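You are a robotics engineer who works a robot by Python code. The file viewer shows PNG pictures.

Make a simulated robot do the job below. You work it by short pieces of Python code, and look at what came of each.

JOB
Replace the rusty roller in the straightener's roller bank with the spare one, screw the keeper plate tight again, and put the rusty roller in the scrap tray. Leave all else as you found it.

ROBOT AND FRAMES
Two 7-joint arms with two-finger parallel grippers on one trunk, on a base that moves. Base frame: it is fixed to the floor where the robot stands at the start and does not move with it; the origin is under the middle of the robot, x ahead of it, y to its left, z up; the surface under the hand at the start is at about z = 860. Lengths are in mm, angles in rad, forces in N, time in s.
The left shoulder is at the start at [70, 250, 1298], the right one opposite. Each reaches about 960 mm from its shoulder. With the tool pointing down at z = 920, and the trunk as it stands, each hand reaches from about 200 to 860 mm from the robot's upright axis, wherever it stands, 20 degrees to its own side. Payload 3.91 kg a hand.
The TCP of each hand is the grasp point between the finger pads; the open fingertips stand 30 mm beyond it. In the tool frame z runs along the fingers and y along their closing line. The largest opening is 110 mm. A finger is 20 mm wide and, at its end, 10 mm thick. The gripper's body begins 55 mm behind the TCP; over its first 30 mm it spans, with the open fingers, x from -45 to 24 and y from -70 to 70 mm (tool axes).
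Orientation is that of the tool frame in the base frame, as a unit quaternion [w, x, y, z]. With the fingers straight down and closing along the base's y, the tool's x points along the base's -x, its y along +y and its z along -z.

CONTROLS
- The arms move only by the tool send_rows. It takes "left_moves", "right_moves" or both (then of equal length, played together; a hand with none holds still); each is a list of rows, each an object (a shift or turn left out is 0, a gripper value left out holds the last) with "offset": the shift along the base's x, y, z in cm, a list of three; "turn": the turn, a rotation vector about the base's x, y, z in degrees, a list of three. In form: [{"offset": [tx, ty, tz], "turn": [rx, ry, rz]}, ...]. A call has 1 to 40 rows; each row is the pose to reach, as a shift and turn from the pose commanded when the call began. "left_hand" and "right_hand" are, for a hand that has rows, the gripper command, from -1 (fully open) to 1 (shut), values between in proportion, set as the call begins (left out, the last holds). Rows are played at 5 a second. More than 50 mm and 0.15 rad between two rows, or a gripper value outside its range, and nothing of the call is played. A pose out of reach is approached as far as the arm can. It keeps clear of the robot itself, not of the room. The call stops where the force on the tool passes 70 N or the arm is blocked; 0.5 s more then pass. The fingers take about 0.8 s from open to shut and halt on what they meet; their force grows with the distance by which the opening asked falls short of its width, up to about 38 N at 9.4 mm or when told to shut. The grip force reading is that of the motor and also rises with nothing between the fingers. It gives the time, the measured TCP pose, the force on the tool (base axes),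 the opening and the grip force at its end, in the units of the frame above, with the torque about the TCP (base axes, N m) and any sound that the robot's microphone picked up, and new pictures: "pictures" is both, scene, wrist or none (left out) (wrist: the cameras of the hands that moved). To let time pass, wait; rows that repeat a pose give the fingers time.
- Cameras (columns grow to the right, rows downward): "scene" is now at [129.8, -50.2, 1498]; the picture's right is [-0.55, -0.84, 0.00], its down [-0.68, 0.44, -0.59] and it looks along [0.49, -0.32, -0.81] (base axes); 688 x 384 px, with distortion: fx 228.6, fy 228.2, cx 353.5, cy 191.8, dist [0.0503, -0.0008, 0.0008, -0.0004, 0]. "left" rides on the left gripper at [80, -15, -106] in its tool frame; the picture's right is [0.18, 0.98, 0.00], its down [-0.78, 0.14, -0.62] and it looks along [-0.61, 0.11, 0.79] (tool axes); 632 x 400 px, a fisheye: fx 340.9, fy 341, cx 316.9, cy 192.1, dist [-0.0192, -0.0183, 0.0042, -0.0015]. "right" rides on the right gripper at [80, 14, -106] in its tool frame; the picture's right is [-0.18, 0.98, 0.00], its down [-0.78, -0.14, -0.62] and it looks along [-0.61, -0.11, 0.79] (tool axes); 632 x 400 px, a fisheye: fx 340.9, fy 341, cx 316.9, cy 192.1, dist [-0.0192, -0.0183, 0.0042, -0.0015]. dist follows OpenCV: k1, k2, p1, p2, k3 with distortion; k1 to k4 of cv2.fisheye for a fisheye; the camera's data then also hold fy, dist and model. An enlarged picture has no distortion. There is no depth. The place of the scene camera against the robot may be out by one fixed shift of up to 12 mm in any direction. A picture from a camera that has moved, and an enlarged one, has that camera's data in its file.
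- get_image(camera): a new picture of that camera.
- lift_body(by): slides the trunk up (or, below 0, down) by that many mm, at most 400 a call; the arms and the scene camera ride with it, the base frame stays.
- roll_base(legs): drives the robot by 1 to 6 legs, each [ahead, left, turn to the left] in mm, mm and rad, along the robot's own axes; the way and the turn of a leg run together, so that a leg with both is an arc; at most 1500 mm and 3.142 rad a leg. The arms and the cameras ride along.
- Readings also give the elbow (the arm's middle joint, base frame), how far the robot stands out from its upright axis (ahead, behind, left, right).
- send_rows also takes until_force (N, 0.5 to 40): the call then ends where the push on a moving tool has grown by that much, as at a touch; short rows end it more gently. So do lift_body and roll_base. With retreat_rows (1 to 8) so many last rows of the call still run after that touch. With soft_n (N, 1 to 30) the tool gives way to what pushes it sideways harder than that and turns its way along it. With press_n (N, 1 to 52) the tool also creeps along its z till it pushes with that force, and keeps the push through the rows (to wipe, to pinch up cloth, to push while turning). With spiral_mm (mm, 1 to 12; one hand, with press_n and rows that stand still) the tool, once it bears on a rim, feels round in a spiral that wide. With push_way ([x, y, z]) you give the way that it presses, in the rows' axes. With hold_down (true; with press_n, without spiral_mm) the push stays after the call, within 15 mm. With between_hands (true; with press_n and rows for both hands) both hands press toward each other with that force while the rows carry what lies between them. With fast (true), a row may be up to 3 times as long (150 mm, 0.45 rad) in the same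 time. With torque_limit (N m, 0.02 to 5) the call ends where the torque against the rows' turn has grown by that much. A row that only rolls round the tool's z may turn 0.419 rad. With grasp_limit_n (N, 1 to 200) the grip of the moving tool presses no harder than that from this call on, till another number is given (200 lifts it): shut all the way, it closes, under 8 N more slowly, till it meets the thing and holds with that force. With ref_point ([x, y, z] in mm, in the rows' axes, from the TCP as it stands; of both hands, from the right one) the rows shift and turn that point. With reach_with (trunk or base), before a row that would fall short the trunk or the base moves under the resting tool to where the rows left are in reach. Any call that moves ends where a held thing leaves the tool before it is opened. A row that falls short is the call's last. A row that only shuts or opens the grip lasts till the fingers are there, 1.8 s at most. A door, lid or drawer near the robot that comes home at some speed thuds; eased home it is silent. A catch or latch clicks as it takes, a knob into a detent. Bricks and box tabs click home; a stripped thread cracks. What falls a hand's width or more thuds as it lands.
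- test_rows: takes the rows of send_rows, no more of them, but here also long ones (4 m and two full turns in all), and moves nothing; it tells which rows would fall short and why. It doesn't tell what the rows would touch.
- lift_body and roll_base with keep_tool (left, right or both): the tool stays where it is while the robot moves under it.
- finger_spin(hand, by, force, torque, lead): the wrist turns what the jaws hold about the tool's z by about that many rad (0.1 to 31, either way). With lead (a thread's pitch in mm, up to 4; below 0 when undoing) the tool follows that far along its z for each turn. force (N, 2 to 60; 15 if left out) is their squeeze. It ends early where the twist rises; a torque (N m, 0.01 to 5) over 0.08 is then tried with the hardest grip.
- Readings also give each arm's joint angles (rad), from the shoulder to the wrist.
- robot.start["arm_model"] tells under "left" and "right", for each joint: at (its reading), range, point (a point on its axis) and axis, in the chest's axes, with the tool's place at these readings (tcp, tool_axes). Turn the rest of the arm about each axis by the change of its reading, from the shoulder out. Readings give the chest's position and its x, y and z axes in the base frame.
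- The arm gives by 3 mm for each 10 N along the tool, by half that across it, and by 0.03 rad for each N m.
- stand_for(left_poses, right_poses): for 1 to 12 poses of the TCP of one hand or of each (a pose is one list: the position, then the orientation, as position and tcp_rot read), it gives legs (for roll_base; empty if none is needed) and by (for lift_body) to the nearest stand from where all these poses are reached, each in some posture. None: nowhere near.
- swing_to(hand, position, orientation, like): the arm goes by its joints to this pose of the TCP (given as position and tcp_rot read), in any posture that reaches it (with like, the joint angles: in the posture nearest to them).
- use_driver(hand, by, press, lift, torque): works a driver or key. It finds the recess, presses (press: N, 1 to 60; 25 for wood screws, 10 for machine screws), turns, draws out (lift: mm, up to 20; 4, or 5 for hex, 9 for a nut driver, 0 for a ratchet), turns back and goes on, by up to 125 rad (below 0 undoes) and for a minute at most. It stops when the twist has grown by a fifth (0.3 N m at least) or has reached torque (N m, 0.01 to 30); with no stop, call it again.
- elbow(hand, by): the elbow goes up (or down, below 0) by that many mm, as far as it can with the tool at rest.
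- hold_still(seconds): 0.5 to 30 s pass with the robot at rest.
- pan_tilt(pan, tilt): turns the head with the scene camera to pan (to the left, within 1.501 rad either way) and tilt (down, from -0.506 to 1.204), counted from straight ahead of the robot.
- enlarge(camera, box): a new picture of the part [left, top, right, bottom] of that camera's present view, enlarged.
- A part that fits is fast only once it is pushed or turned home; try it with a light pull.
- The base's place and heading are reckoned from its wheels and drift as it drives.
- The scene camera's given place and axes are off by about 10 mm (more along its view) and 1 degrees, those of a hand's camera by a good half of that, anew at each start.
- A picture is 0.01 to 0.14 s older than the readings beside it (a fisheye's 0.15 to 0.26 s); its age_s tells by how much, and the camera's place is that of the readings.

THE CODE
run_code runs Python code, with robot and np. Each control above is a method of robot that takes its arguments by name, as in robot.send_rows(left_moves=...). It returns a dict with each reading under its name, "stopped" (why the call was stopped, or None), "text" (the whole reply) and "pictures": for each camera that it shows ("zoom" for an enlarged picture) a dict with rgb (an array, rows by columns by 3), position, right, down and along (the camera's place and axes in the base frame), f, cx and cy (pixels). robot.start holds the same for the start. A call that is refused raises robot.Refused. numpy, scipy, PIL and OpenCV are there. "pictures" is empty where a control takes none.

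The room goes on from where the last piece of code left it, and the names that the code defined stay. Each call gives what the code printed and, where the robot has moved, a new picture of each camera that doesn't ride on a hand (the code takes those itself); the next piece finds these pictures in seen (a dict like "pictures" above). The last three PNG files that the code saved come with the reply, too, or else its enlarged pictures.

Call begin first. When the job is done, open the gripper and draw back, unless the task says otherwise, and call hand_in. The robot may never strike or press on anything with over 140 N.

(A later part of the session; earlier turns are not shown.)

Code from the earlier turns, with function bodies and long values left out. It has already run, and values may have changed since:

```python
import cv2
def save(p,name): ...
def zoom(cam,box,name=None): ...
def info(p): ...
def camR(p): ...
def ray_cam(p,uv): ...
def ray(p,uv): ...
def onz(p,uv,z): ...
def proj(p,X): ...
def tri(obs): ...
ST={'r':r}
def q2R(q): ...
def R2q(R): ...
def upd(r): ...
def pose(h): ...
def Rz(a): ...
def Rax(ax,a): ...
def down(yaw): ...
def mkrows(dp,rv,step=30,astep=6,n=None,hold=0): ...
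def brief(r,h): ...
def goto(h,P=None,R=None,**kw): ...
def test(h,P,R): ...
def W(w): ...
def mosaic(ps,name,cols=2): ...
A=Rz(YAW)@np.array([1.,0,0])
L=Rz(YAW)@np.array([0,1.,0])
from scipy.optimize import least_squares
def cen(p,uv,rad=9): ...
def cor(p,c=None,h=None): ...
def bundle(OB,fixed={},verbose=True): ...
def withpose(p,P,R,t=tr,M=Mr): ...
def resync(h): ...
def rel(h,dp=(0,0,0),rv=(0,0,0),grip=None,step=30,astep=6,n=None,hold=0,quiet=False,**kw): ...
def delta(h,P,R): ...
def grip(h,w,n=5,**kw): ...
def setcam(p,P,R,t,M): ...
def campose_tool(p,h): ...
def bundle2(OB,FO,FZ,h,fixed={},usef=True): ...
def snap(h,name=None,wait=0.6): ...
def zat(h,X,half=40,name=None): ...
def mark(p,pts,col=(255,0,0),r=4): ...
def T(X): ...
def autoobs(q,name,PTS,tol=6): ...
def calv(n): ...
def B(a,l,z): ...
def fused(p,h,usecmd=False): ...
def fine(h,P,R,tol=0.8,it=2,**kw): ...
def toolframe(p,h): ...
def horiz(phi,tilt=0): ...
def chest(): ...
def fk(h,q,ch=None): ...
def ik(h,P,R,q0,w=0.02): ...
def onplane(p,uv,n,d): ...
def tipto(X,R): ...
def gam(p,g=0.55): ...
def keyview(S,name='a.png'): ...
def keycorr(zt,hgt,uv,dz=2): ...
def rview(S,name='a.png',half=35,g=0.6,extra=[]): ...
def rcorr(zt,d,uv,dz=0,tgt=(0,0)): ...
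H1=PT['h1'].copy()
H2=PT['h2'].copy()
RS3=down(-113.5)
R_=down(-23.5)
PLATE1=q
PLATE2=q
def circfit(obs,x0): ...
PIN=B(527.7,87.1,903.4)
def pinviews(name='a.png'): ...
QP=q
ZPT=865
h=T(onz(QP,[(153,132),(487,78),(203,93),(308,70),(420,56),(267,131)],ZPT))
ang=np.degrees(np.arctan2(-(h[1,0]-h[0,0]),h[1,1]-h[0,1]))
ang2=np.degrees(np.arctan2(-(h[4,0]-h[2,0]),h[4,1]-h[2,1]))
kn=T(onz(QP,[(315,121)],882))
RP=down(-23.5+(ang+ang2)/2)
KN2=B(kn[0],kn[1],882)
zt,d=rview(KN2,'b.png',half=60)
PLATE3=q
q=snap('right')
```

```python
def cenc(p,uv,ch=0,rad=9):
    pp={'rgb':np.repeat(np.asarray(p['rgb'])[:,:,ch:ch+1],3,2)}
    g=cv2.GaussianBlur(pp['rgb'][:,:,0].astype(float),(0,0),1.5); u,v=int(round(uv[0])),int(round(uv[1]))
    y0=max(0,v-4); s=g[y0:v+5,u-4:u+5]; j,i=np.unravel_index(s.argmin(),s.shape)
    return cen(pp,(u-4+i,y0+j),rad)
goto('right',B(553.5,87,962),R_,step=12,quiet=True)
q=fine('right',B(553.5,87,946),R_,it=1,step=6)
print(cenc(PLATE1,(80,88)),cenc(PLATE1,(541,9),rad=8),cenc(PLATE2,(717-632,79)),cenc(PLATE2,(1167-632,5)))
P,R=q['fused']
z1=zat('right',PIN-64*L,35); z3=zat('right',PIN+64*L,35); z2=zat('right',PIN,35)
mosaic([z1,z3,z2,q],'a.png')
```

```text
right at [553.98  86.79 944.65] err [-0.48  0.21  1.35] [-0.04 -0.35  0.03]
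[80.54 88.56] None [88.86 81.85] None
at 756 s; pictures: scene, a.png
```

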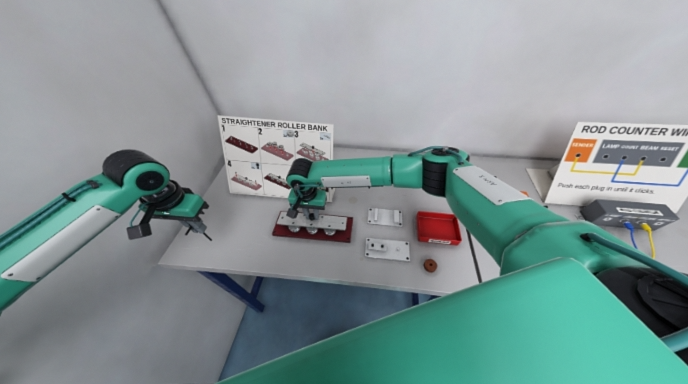

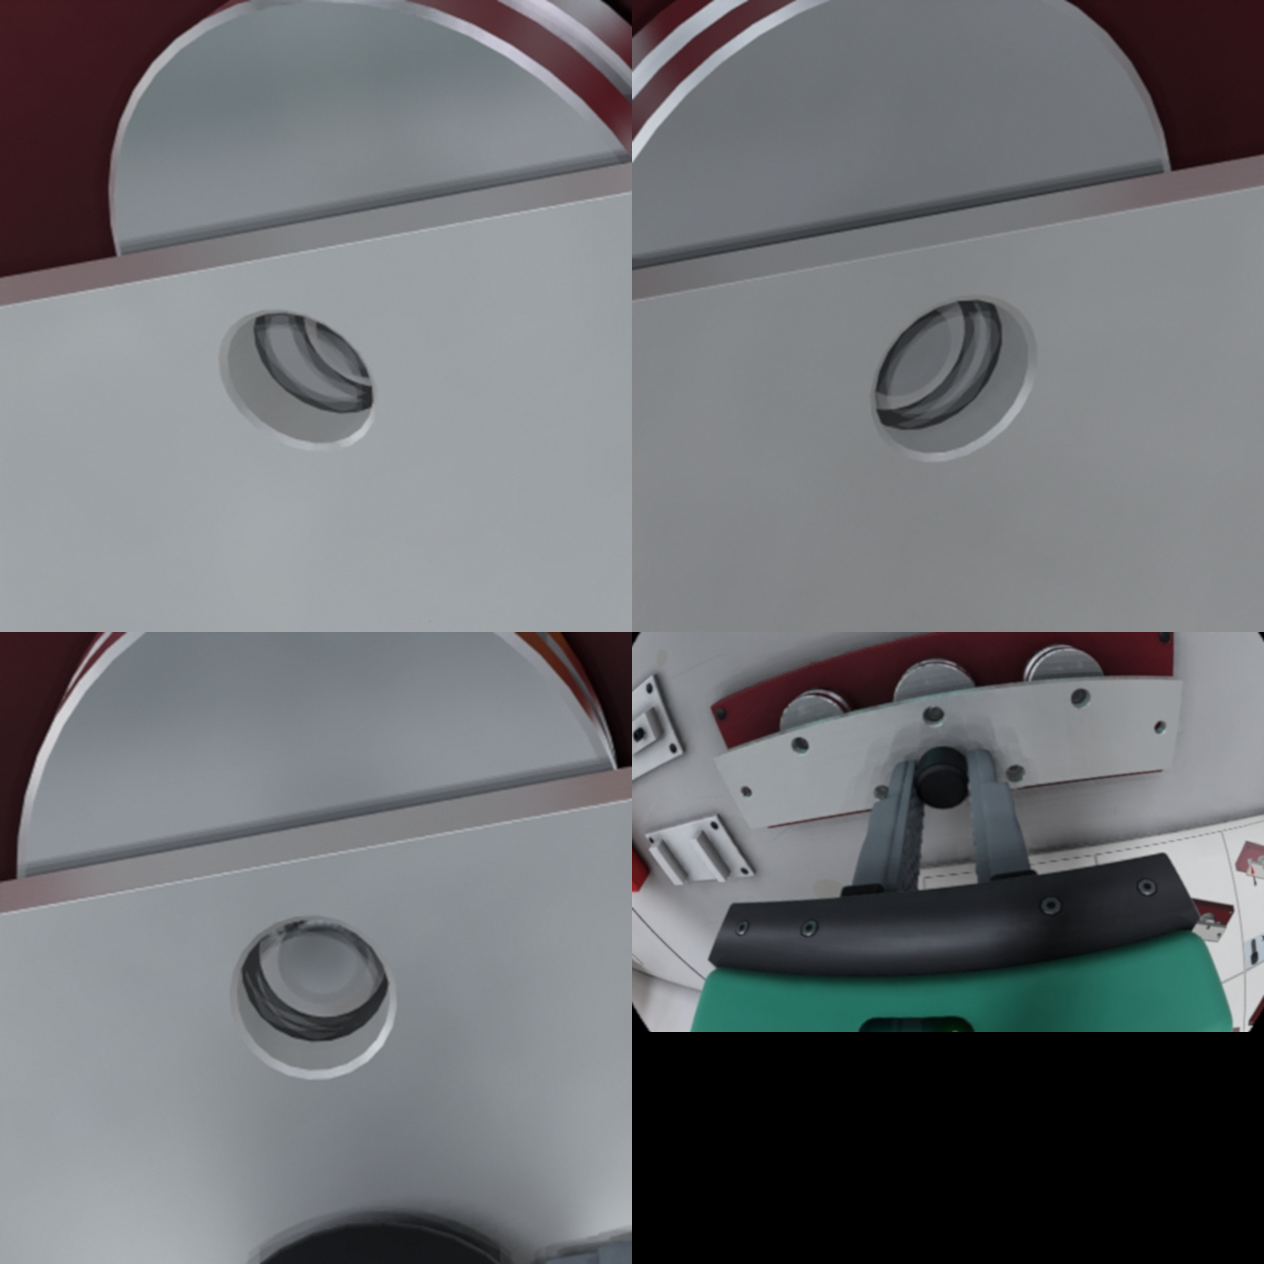

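```python
t1,t3,t2=[toolframe(z,'right') for z in (z1,z3,z2)]
for zp in(32.4,33.4,34.4):
    hs=np.array([onplane(t,[uv],[0,0,1],zp) for t,uv in[(t1,(298,380)),(t2,(314,365)),(t3,(321,378))]]); print(zp,hs[:,:2].ravel(),np.linalg.norm(hs[0]-hs[2]))
for zp in(39,40,41,42):
    hs=np.array([onplane(t,[uv],[0,0,1],zp) for t,uv in[(t1,(357,343)),(t2,(321,329)),(t3,(286,355))]]); print(zp,hs[:,:2].ravel(),np.linalg.norm(hs[0]-hs[2]))
# rollers' top outlines (z = 893.8) as a second check
def cf(t,uv,zz):
    X=onplane(t,uv,[0,0,1],zz)[:,:2]
    s=least_squares(lambda c:np.linalg.norm(X-c[:2],axis=1)-c[2],np.r_[X.mean(0),20]); return s.x
print('roller2',cf(t2,[(23,868-632),(35,780-632),(128,632-632),(530,640-632),(590,720-632),(610,765-632)],P[2]-893.8))
```

```text
32.4 [ 27.54 -62.97  27.45   0.33  27.39  63.38] 126.34378359734905
33.4 [ 27.17 -63.55  27.08   0.22  27.01  63.74] 127.28871142899126
34.4 [ 26.8  -64.13  26.71   0.11  26.64  64.1 ] 128.23363926063348
39 [ 26.84 -61.75  27.08   0.47  26.74  63.5 ] 125.25211748207953
40 [ 26.48 -62.3   26.73   0.37  26.38  63.85] 126.14481575834358
41 [ 26.12 -62.84  26.37   0.27  26.02  64.19] 127.03751403460765
42 [ 25.76 -63.39  26.01   0.16  25.66  64.54] 127.9302123108717
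roller2 [27.13  0.6  19.31]
at 756 s; pictures: none, as the robot has not moved
```

```python
rel('right',R@np.array([-0.5,0.15,0]),n=2,hold=1,quiet=True)
r=rel('right',(0,0,-14),n=28,until_force=7)
r=upd(robot.hold_still(seconds=1)); print(r['right_mean force'],r['right_moment'])
q=snap('right'); print(T(q['fused'][0]))
z1=zat('right',PIN-64*L,35); z3=zat('right',PIN+64*L,35); z2=zat('right',PIN,35)
mosaic([z1,z3,z2,q],'a.png')
```

```text
right t 762.3 pos [ 542.8 -141.8  934.4] q [-0.002, 0.203, 0.979, 0.001] F [3.7, -1.9, 4.2] M [0.0, -0.16, 0.08] w 20.5 g 37.5 stop None
   > right joints allow a turn about the tool's z of: [5.061, -1.396]
   read-cmd [-0.36 -0.43  3.75] [ 0.12 -0.15  0.1 ]
[2.27, -2.01, 4.32] [-0.03, -0.16, 0.08]
[554.62  86.82 934.15]
at 764 s; pictures: scene, a.png
```

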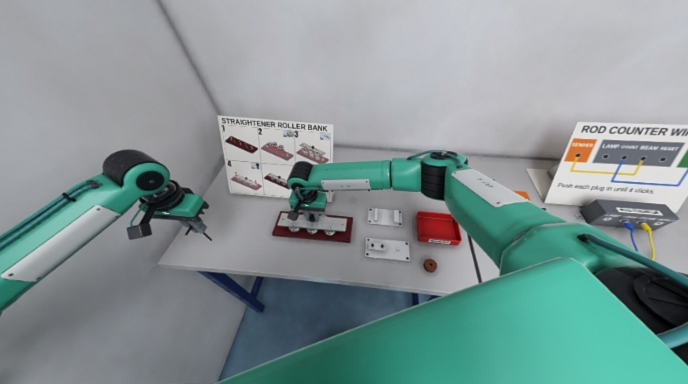

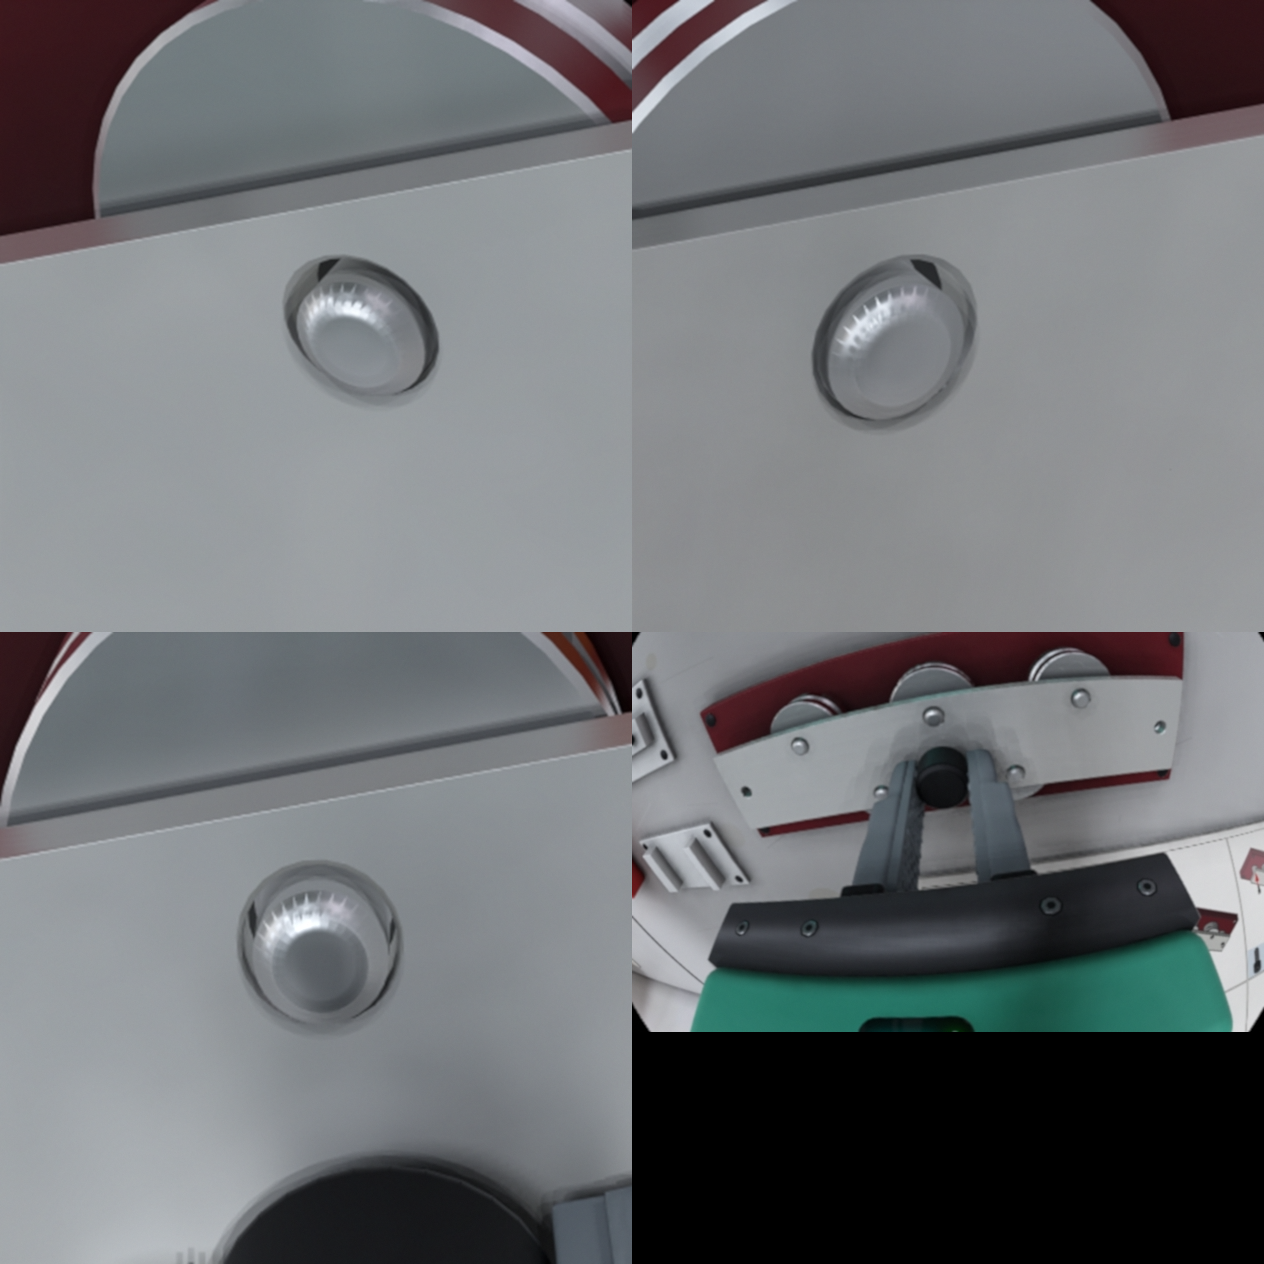

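```python
r=rel('right',0.8*A-0.1*L+[0,0,1.5],n=3,hold=3); print(r.get('right_mean force'))
r=grip('right',40,n=5,quiet=True); resync('right')
r=rel('right',(0,0,35),step=8,quiet=True)
HR=B(544.6,-20.9,901); HL=B(544.9,194.8,901)
ims=[]
for Hh in (HR,HL):
    q=fine('right',Hh+[0,0,65]+45*A-14*L,R_,it=0); ims.append(gam(zat('right',Hh,22),0.8))
mosaic(ims,'a.png')
```

```text
right t 765.2 pos [ 542.9 -141.9  934.4] q [-0.003, 0.203, 0.979, 0.0] F [-0.2, -2.2, 2.8] M [-0.01, -0.08, 0.05] w 20.5 g 37.4 stop None
   > right joints allow a turn about the tool's z of: [5.061, -1.396]
   read-cmd [-0.95 -0.12  2.25] [ 0.03 -0.01  0.1 ]
[0.6, -1.43, 2.23]
right at [591.45 -33.88 965.28] err [-1.85 -1.02  0.72] [ 0.01  0.14 -0.1 ]
right at [587.04 179.05 965.5 ] err [2.86 1.75 0.5 ] [ 0.17 -0.22  0.39]
at 774 s; pictures: scene, a.png
```

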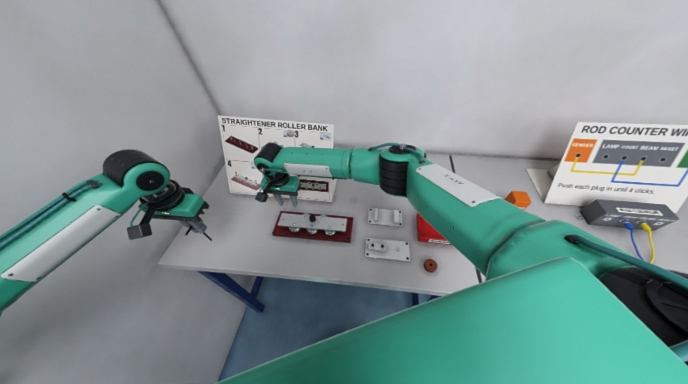

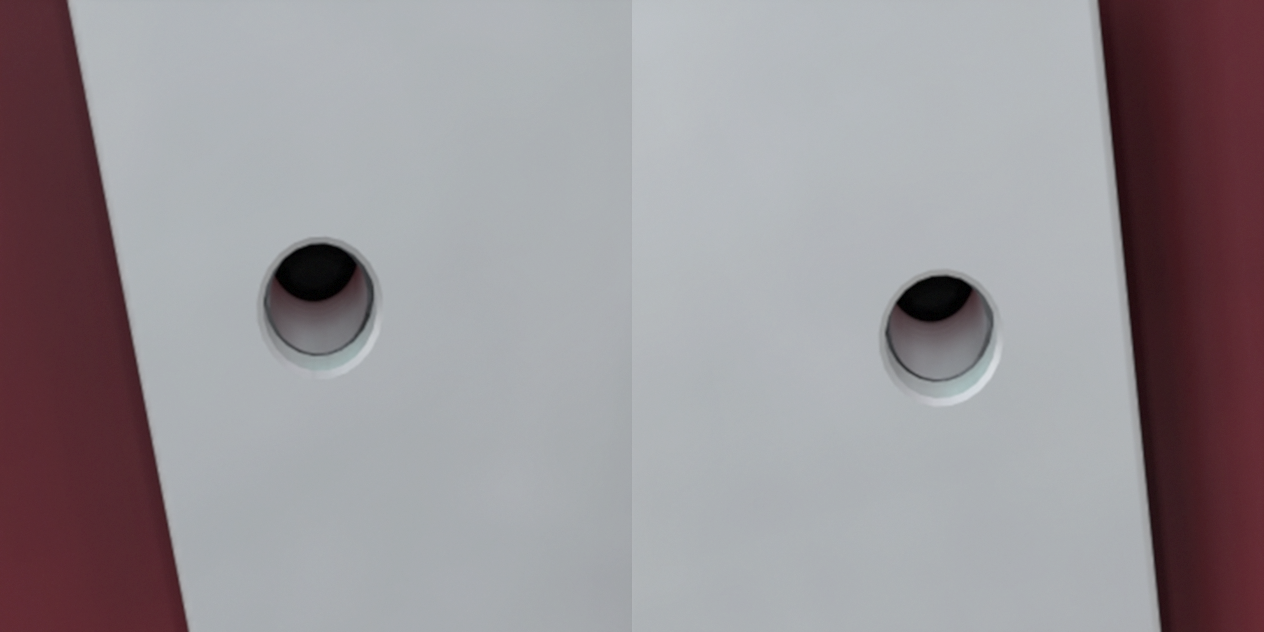

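```python
goto('right',B(520,100,1000),R_,step=25,quiet=True)
HM=(H1+H2)/2
goto('right',HM+[0,0,120],R_,step=25,quiet=True,grip=W(70))
q=fine('right',HM+[0,0,60],R_,it=0); pa=zat('right',HM+[0,0,6],55)
q=fine('right',HM+[0,0,60],RS3,it=0); pb=zat('right',HM+[0,0,6],55)
mosaic([mark({**pa,'rgb':gam(pa)},[H1,H2]),mark({**pb,'rgb':gam(pb)},[H1,H2])],'a.png')
```

```text
right at [ 486.99 -145.79  936.46] err [-2.12 -3.05 -0.46] [ 0.15  0.11 -0.15]
right at [ 483.82 -150.37  934.41] err [1.04 1.52 1.6 ] [ 0.19 -0.16  0.01]
at 784 s; pictures: scene, a.png
```

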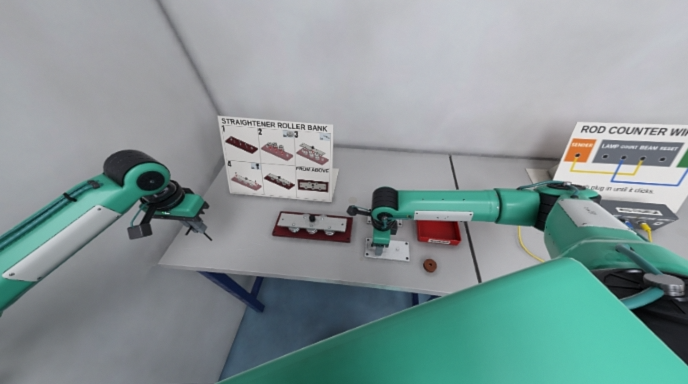

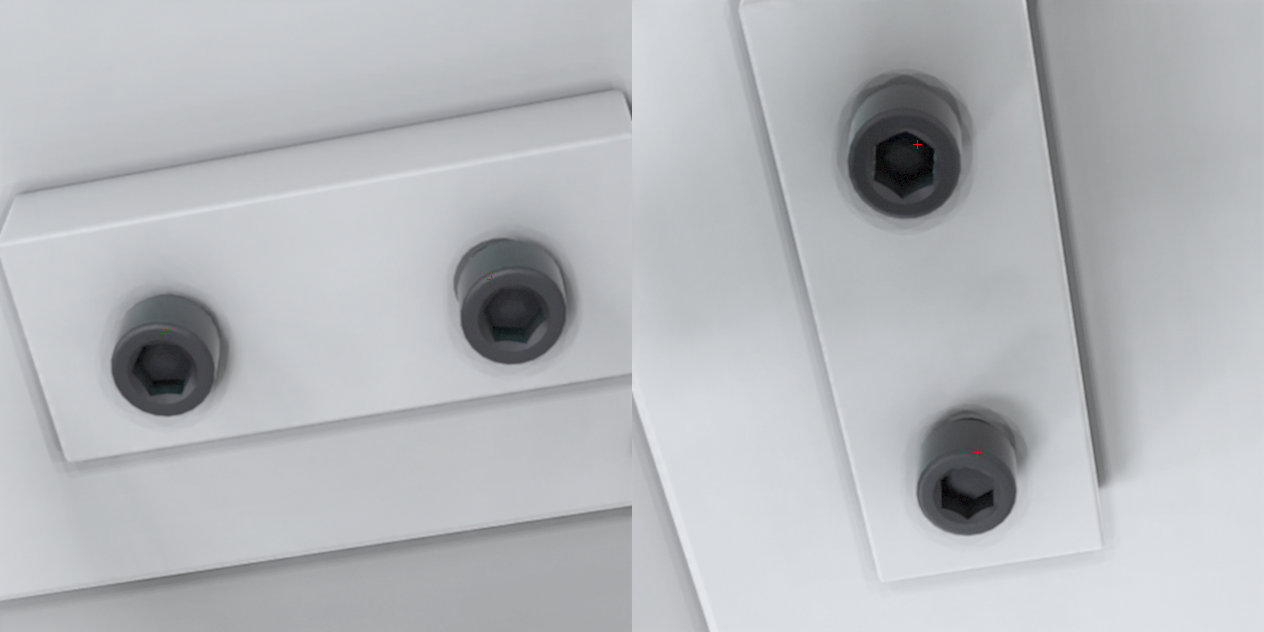

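```python
def ring(c,r,n=24,R=np.eye(3)):
    t=np.linspace(0,2*np.pi,n,endpoint=False); return np.array(c)+np.c_[r*np.cos(t),r*np.sin(t),0*t]@R.T
def dots(p,pts,col=(255,0,0),im=None):
    if im is None: im=np.ascontiguousarray(gam(p)).copy()
    for uv in proj(p,pts).reshape(-1,2): cv2.circle(im,(int(round(uv[0])),int(round(uv[1]))),1,col,-1)
    return im
tops={'h1':[(pa,(163,369)),(pb,(967-632,493))],'h2':[(pa,(513,316)),(pb,(904-632,166))]}
ims=[None,None]
for k,o in tops.items():
    X,res=tri(o); print(k,T(X),res)
    for i,(p,uv) in enumerate(o):
        c=onz(p,[uv],885.5)
        ims[i]=dots(p,np.r_[ring(c,4.7),ring(c-[0,0,6],5)],im=ims[i])
ims=[cv2.resize(im,None,fx=1,fy=1) for im in ims]
mosaic(ims,'a.png')
```

```text
h1 [ 484.   -163.89  885.24] [0.13 0.13]
h2 [ 484.32 -131.11  885.36] [0.13 0.13]
at 784 s; pictures: a.png
```

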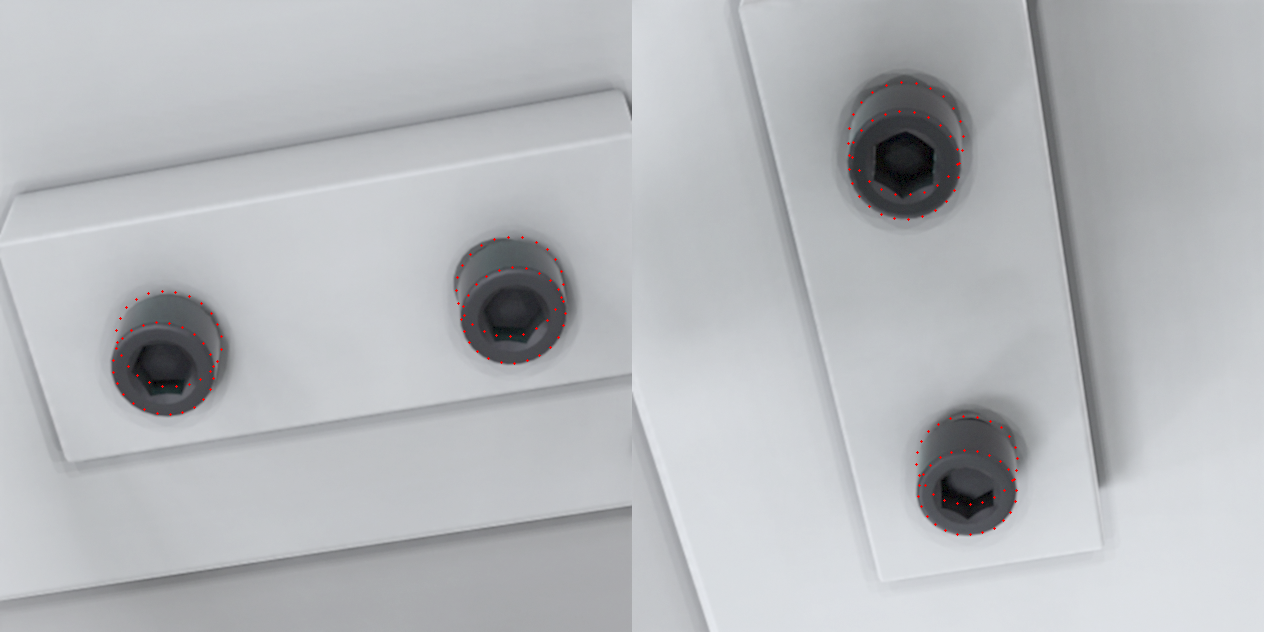

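```python
S2=B(484.3,-131.1,885.3); S1=B(484.0,-163.9,885.3)
q=fine('right',S2+[0,0,36],RS3,it=0,grip=W(22),step=10)
q=fine('right',S2+[0,0,25],RS3,it=1,step=4)
zt,d=rview(S2)
```

```text
right at [ 483.98 -131.75  922.79] err [ 0.32  0.65 -1.49] [-0.07  0.35 -0.07]
right at [ 485.17 -131.82  909.9 ] err [-0.87  0.72  0.4 ] [-0.29 -0.21 -0.09]
depth 24.599686193686466
at 788 s; pictures: scene, a.png
```

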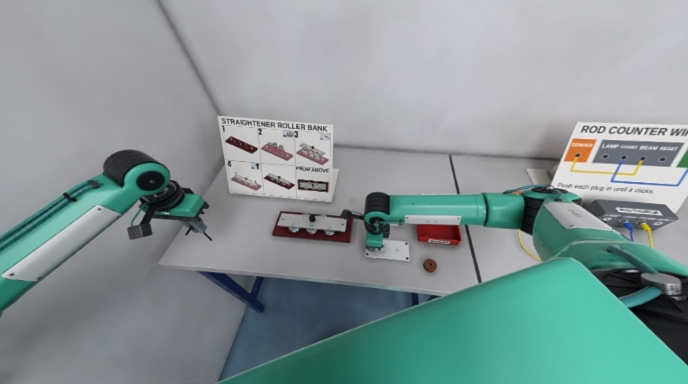

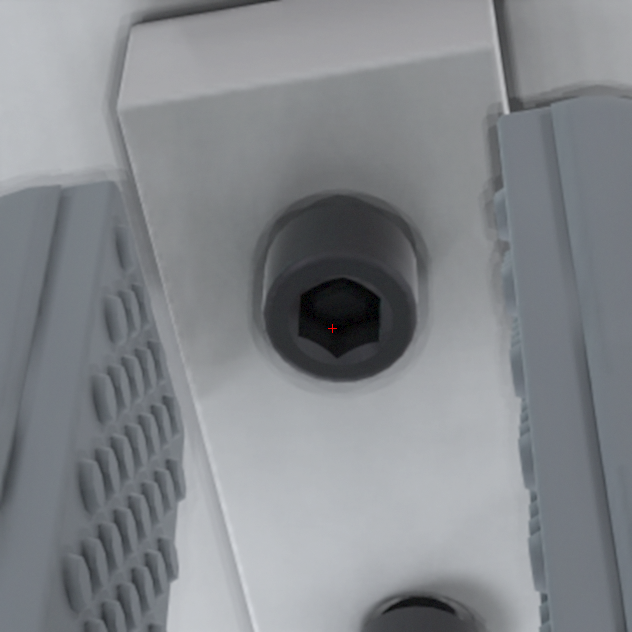

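```python
rcorr(zt,d,(340,318),dz=0)
r=grip('right',0,n=7,grasp_limit_n=24)
r=rel('right',(0,0,15),step=2,quiet=True)
r=rel('right',(0,0,70),step=15,quiet=True)
def heldview(name='a.png'):
    q=snap('right'); P,R=q['fused']
    z=zat('right',P+R@[0,0,33],30); zt=toolframe(z,'right')
    im=dots(zt,np.r_[ring([0,0,25],4.7),ring([0,0,31],5),ring([0,0,42.5],3)])
    save({'rgb':im},name); return zt
HZ=heldview()
```

```text
corr [0.66 0.62 0.  ]
right t 791.3 pos [ 391.9 -313.2  910.7] q [-0.002, 0.836, 0.548, -0.001] F [1.0, 0.1, 0.4] M [-0.02, 0.01, 0.02] w 8.7 g 22.3 stop None
   > right joints allow a turn about the tool's z of: [3.665, -3.316]
   read-cmd [-1.3   0.79  0.8 ] [-0.16  0.02 -0.1 ]
at 795 s; pictures: scene, a.png
```

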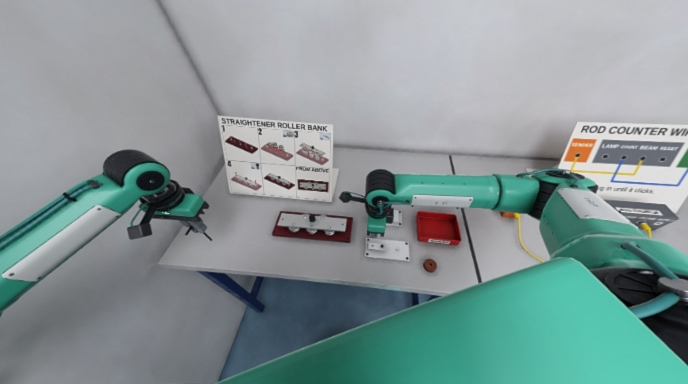

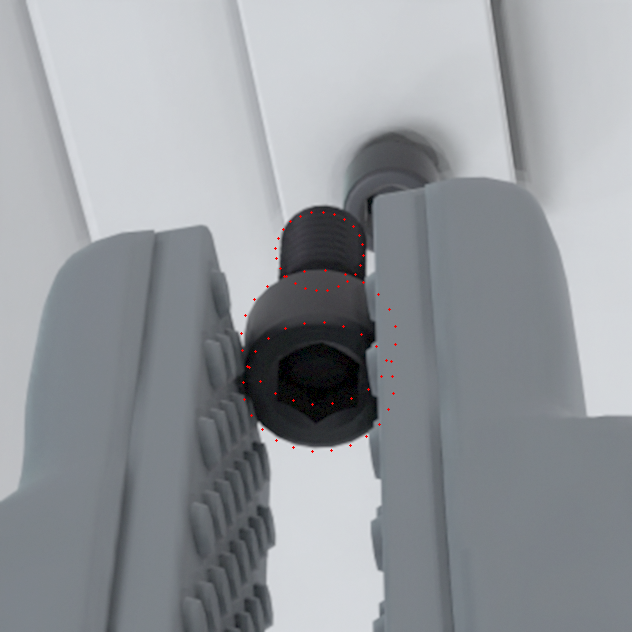

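```python
goto('right',B(500,-30,1010),down(-60),step=25,quiet=True)
RI=down(0)
print(test('right',HL+[0,0,52],RI))
goto('right',HL+[0,0,95],RI,step=25,quiet=True); print(ST['r']['right_joint angles'])
q=fine('right',HL+[0,0,43+9],RI,it=1,step=12)
zt,d=rview(HL,half=30,extra=[[0.3,0,43]])
```

```text
every row is in reach
[1.218, 0.023, -1.548, 1.117, -1.899, 1.424, -2.026]
right at [544.33 194.35 952.15] err [0.57 0.45 0.85] [-0.22  0.09  0.16]
depth 51.148648768502426
at 804 s; pictures: scene, a.png
```

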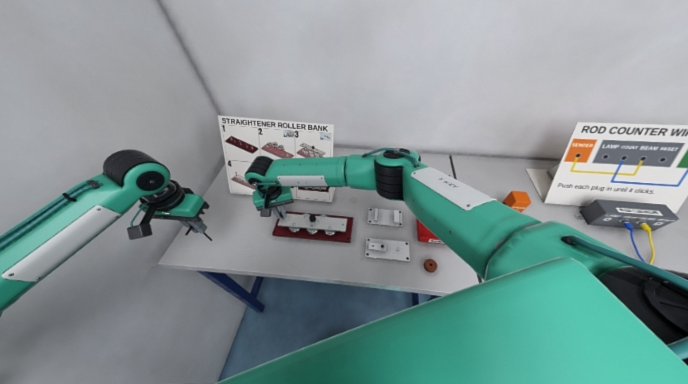

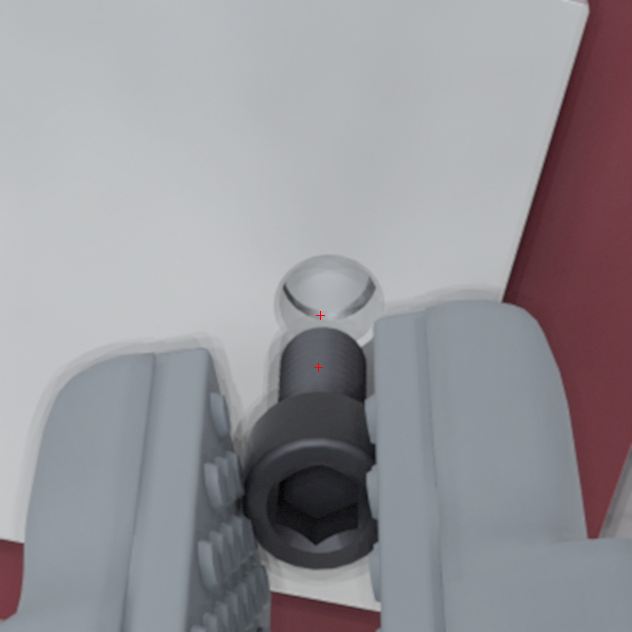

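```python
rcorr(zt,d,(330,301),dz=5,tgt=(0.3,0.3))
q=snap('right'); zt,d=rview(HL,half=30,extra=[[0.3,0.3,43]])
```

```text
corr [0.63 0.61 5.  ]
depth 47.14264395550617
at 806 s; pictures: scene, a.png
```

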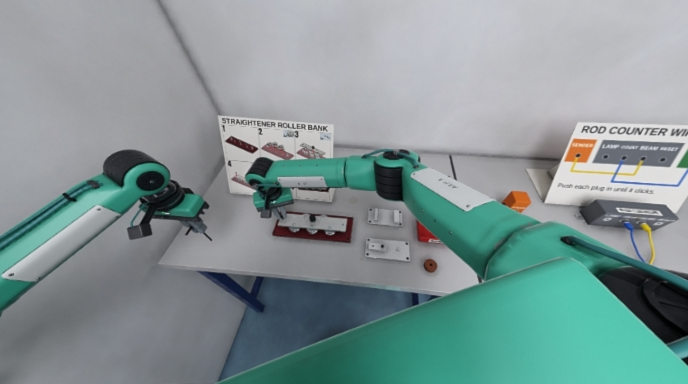

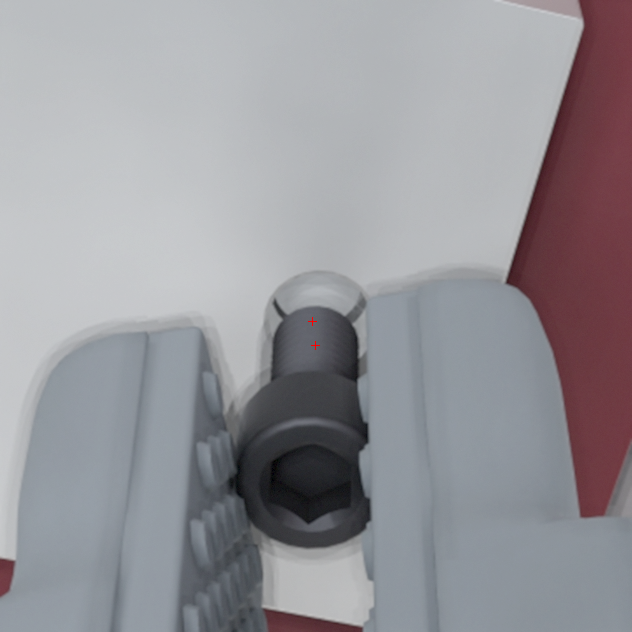

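```python
r=rel('right',(0,0,-14),n=28,until_force=3)
r=upd(robot.hold_still(seconds=1)); print(r['right_mean force'],r['right_moment'])
q=snap('right'); print(T(q['fused'][0])); zt,d=rview(HL,half=30)
```

```text
right t 811.6 pos [578.1 -38.5 936.8] q [0.001, 0.002, 1.0, 0.002] F [0.6, -0.9, 0.6] M [0.01, -0.01, 0.0] w 8.7 g 22.1 stop stopped in row 26 (right hand): the force on the tool changed by as much as was asked; the commanded pose now lies on the row's line, as far along as the tool got
   > right joints allow a turn about the tool's z of: [5.411, -0.873]
   > stopped in row 26 (right hand): the force on the tool changed by as much as was asked; the commanded pose now lies on the row's line, as far along as the tool got
   read-cmd [ 2.04 -0.32  3.65] [ 0.01 -0.02 -0.07]
   (resynced)
[1.05, -0.68, 1.04] [-0.01, -0.06, -0.03]
[545.03 195.48 936.89]
depth 35.8856477133487
at 813 s; pictures: scene, a.png
```

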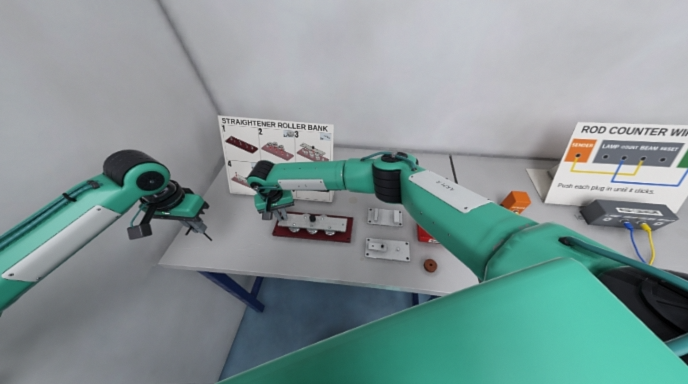

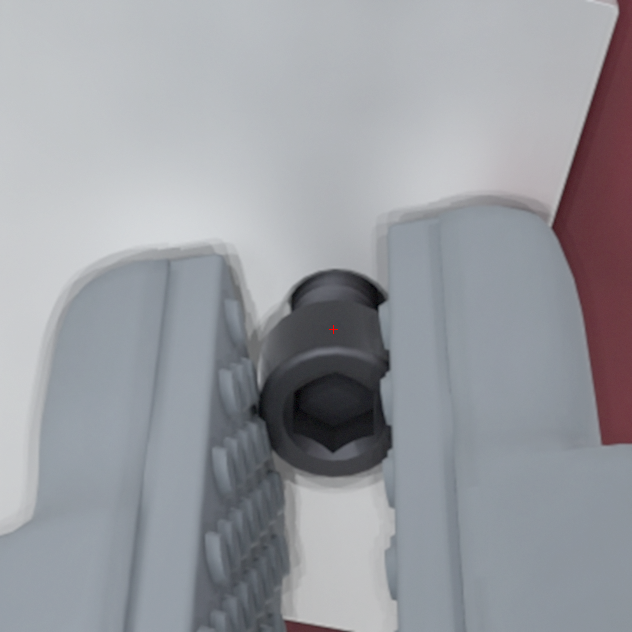

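```python
r=rel('right',(0,0,0),(0,0,-280),n=35,press_n=3,torque_limit=0.2)
r=upd(robot.hold_still(seconds=1)); print(r['right_mean force'],r['right_moment'],r['right_position'],r['right_joint angles'])
r=rel('right',(0,0,3),n=8,until_force=6)
r=upd(robot.hold_still(seconds=1)); print(r['right_mean force'],r['right_moment'],r['right_position'])
q=snap('right'); print(T(q['fused'][0])); zt,d=rview(HL,half=30)
```

```text
right t 820.6 pos [577.6 -39.1 936.2] q [0.0, -0.642, 0.767, 0.0] F [0.3, -0.9, 3.9] M [-0.02, 0.02, 0.0] w 8.6 g 21.1 stop None
   > right joints allow a turn about the tool's z of: [0.524, -5.76]
   read-cmd [-0.5 -0.6 -0.6] [-0.15 -0.21  0.09]
   (resynced)
[0.32, -1.82, 3.23] [-0.02, -0.02, -0.02] [577.6, -39.2, 936.2] [0.892, -0.075, -1.087, 0.997, -2.412, 1.562, 2.651]
right t 823.5 pos [577.6 -39.1 936.3] q [0.0, -0.641, 0.767, 0.0] F [3.3, -1.1, -5.3] M [-0.02, -0.11, 0.0] w 8.6 g 20.9 stop None
   > right joints allow a turn about the tool's z of: [0.524, -5.76]
   read-cmd [ 0.   0.  -2.9] [ 0.    0.   -0.09]
[3.0, -1.11, -4.57] [-0.01, -0.04, 0.01] [577.6, -39.1, 936.3]
[545.59 194.82 935.72]
depth 34.7237382842784
at 825 s; pictures: scene, a.png
```

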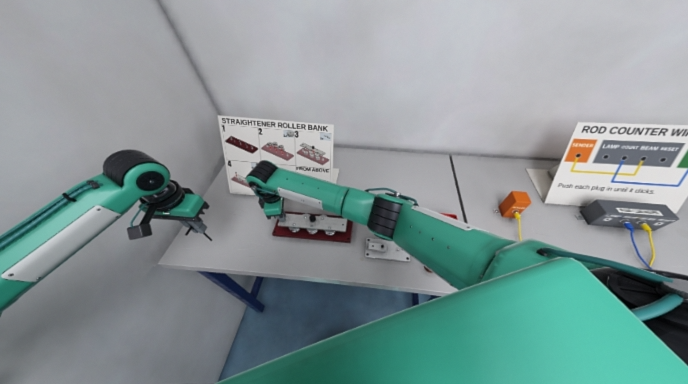

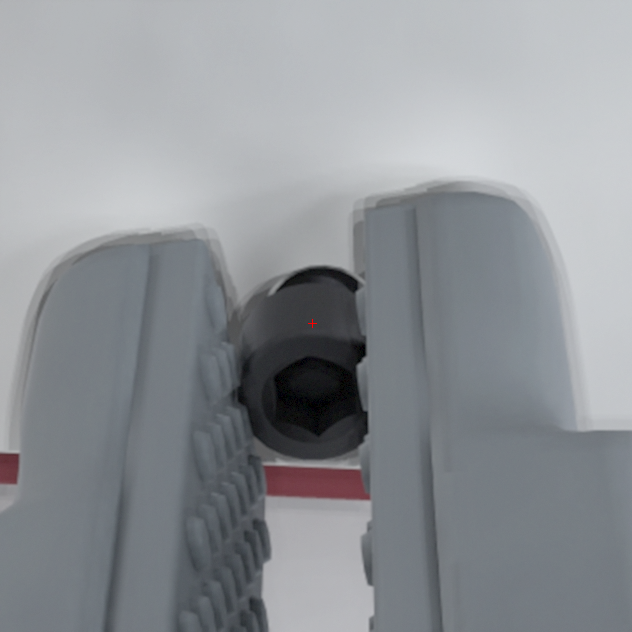

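```python
r=rel('right',(0,0,-1.8),n=3,hold=3); print(r.get('right_mean force'))
r=grip('right',18,n=4,quiet=True); resync('right')
r=rel('right',(0,0,0),(0,0,240),astep=12,quiet=True)
q=snap('right'); print(T(q['fused'][0])); zt,d=rview(HL+[0,0,10],'b.png')
```

```text
right t 826.3 pos [577.7 -39.1 936.3] q [0.001, -0.642, 0.767, 0.0] F [0.2, -1.2, 1.0] M [-0.03, -0.02, 0.03] w 8.6 g 21.5 stop None
   > right joints allow a turn about the tool's z of: [0.524, -5.76]
   read-cmd [ 0.1  0.  -1.1] [ 0.07 -0.09 -0.  ]
[0.34, -1.22, 0.63]
[544.34 194.42 935.04]
depth 24.04167406252327
at 833 s; pictures: scene, b.png
```

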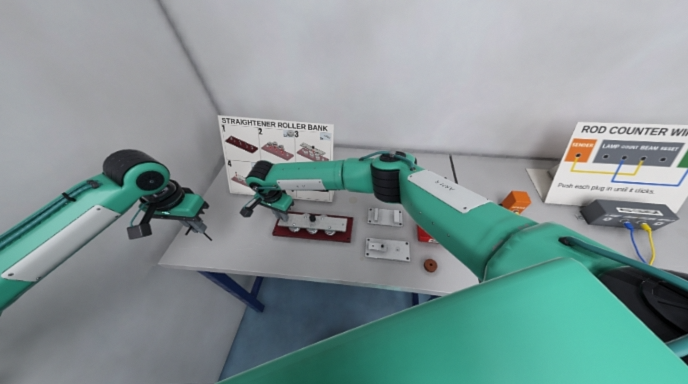

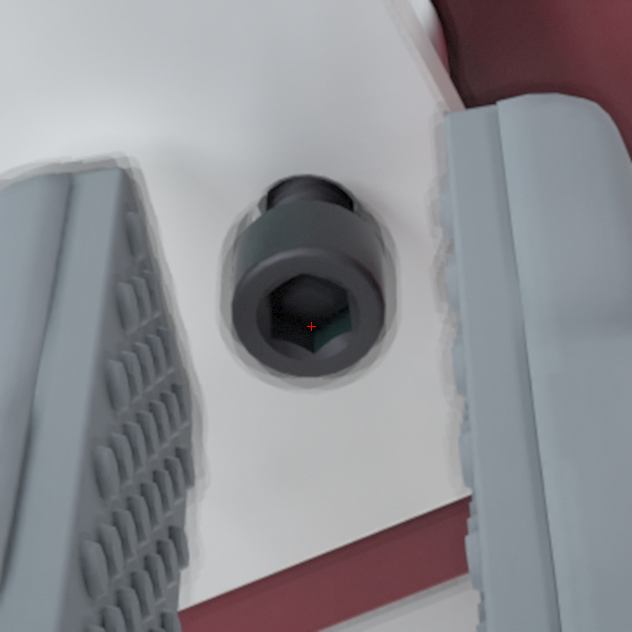

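```python
rcorr(zt,24.6,(308,312),dz=-0.6)
r=upd(robot.finger_spin(hand='right',by=17,force=15,lead=1.0)); brief(r,'right'); resync('right'); print(r['right_joint angles'])
q=snap('right'); print(T(q['fused'][0])); zt,d=rview(HL+[0,0,7.4])
```

```text
corr [ 0.68 -0.07 -0.6 ]
right t 885.7 pos [577.2 -38.  935.3] q [0.004, 0.844, 0.536, 0.0] F [0.9, 0.6, 0.1] M [0.01, -0.02, 0.05] w 15.6 g 0.0 stop None
   > fingers rolled: 17.0
   > strokes: 7
[1.19, -0.023, -1.677, 0.993, -1.855, 1.288, -0.052]
[544.59 195.82 935.04]
depth 26.64283279917902
at 886 s; pictures: scene, a.png
```

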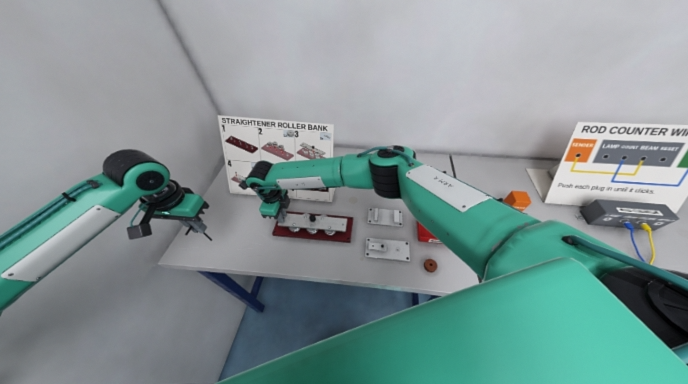

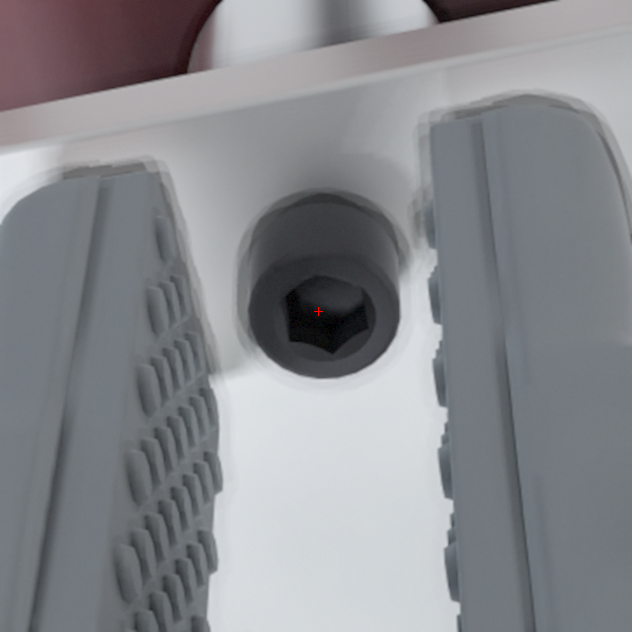

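```python
r=rel('right',(0,0,15),step=5,quiet=True)
r=rel('right',(0,0,55),step=20,quiet=True)
goto('right',B(500,-60,1005),RS3,step=25,quiet=True,grip=W(22))
r=upd(robot.elbow(hand='right',by=-60)); print(r['right_elbow'],r['right_joint angles'])
goto('right',S1+[0,0,100],RS3,step=25,quiet=True)
q=fine('right',S1+[0,0,40],RS3,it=0,step=12)
zt,d=rview(S1)
```

```text
[302.2, -603.6, 1232.1] [1.068, 0.672, -1.489, 1.941, -2.025, 1.489, 0.113]
right at [ 485.33 -163.46  925.71] err [-1.33 -0.44 -0.41] [-0.23  0.15  0.14]
depth 40.40871977783013
at 896 s; pictures: scene, a.png
```

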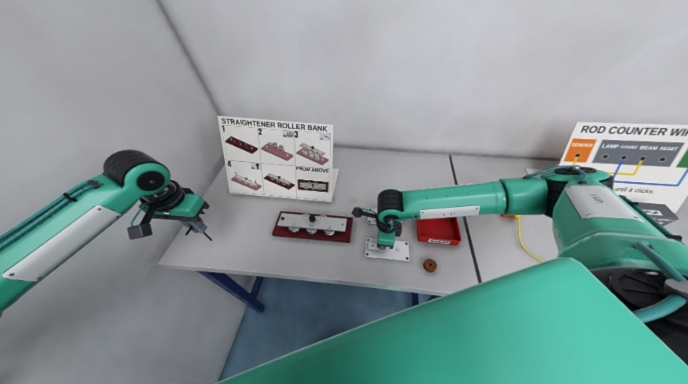

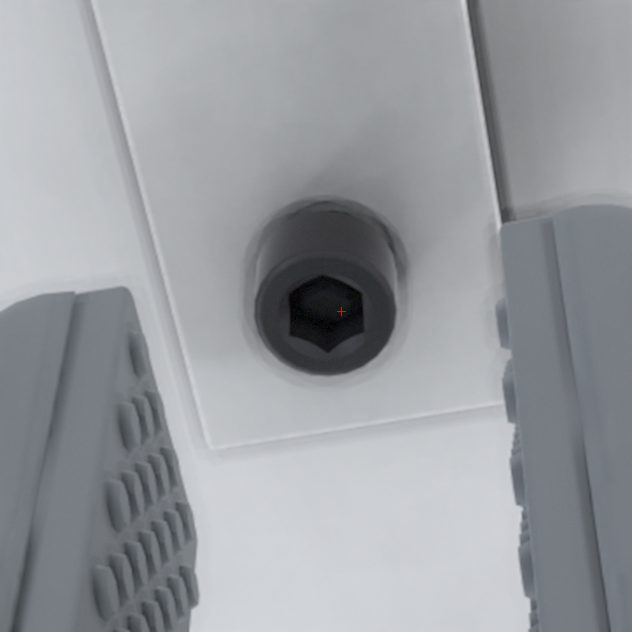

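```python
rcorr(zt,d,(326,315),dz=5)
r=rel('right',(0,0,-10.5),n=5,hold=2,quiet=True)
q=snap('right'); print(T(q['fused'][0])); zt,d=rview(S1)
```

```text
corr [-0.11 -1.03  5.  ]
[ 484.4  -163.16  909.64]
depth 24.343429721089365
at 899 s; pictures: scene, a.png
```

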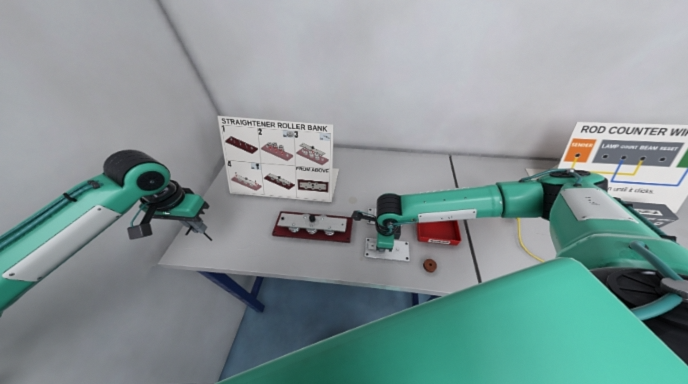

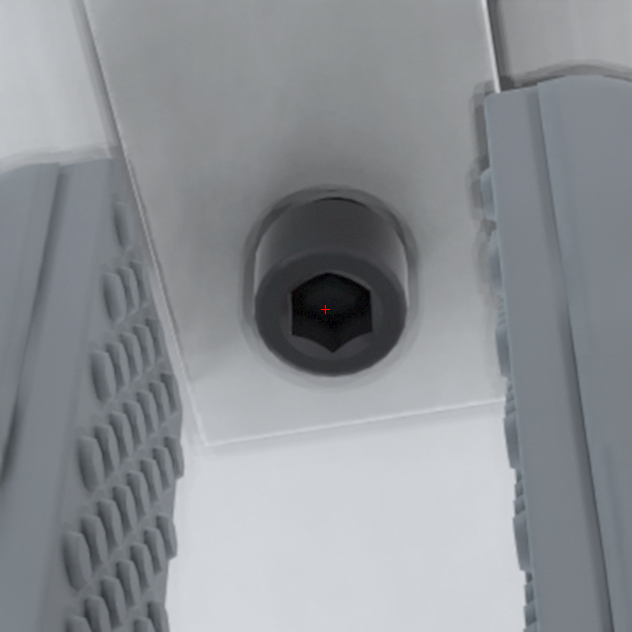

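```python
rcorr(zt,d,(331,313),dz=-0.3)
r=grip('right',0,n=7,grasp_limit_n=24)
r=rel('right',(0,0,15),step=2,quiet=True)
r=rel('right',(0,0,70),step=15,quiet=True)
HZ=heldview('b.png')
goto('right',HR+[0,0,95],RI,step=25,quiet=True); print(ST['r']['right_joint angles'])
q=fine('right',HR+[0,0,43+9],RI,it=1,step=12)
zt,d=rview(HR,half=30,extra=[[0,0,43]])
```

```text
corr [-0.36  0.33 -0.3 ]
right t 902.0 pos [ 378.  -343.5  909.5] q [-0.001, 0.837, 0.547, 0.001] F [-0.2, 0.4, 1.4] M [0.0, 0.02, 0.0] w 8.4 g 27.5 stop None
   > right joints allow a turn about the tool's z of: [3.665, -3.316]
   read-cmd [-1.08  0.06 -1.01] [-0.07  0.12 -0.03]
[1.25, 0.571, -1.681, 1.744, -1.899, 1.346, -1.92]
right at [545.04 -19.74 953.38] err [-0.44 -1.16 -0.38] [ 0.07  0.01 -0.16]
depth 52.37914440952272
at 914 s; pictures: scene, b.png, a.png
```

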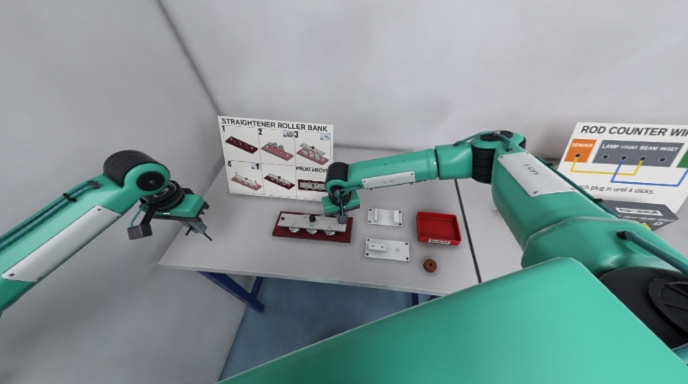

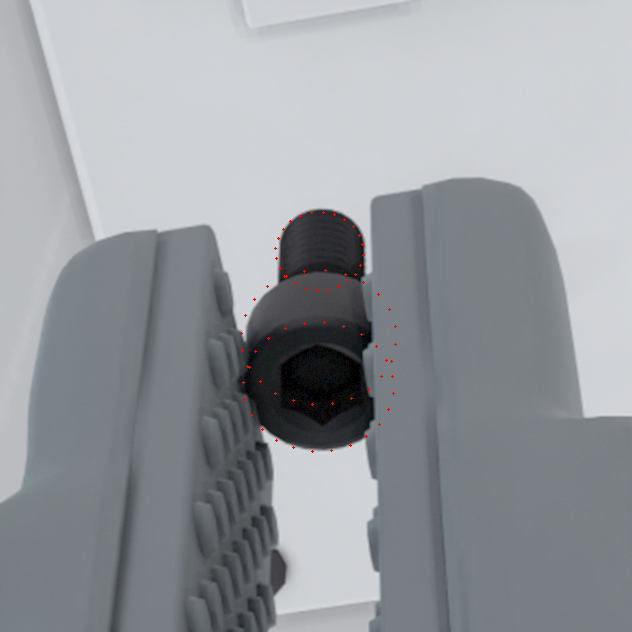

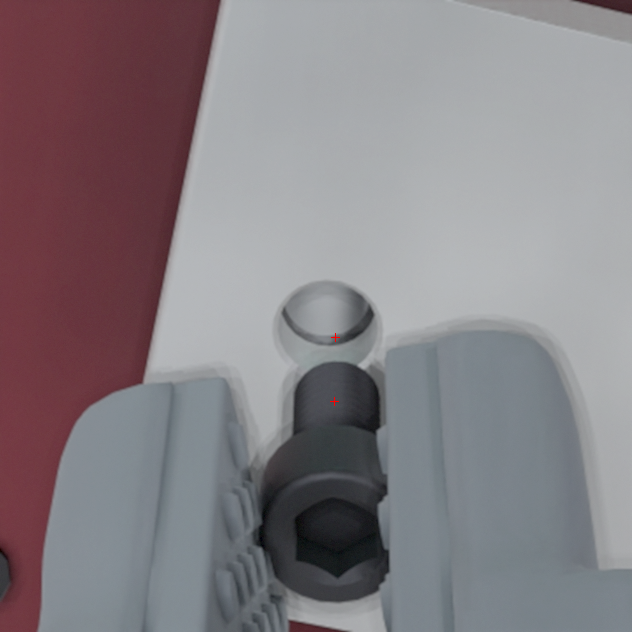

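```python
rcorr(zt,d,(328,326),dz=6,tgt=(0.1,0.2))
q=snap('right'); zt,d=rview(HR,half=30,extra=[[0.1,0.2,43]])
```

```text
corr [ 0.81 -0.51  6.  ]
depth 46.059111977255384
at 915 s; pictures: scene, a.png
```

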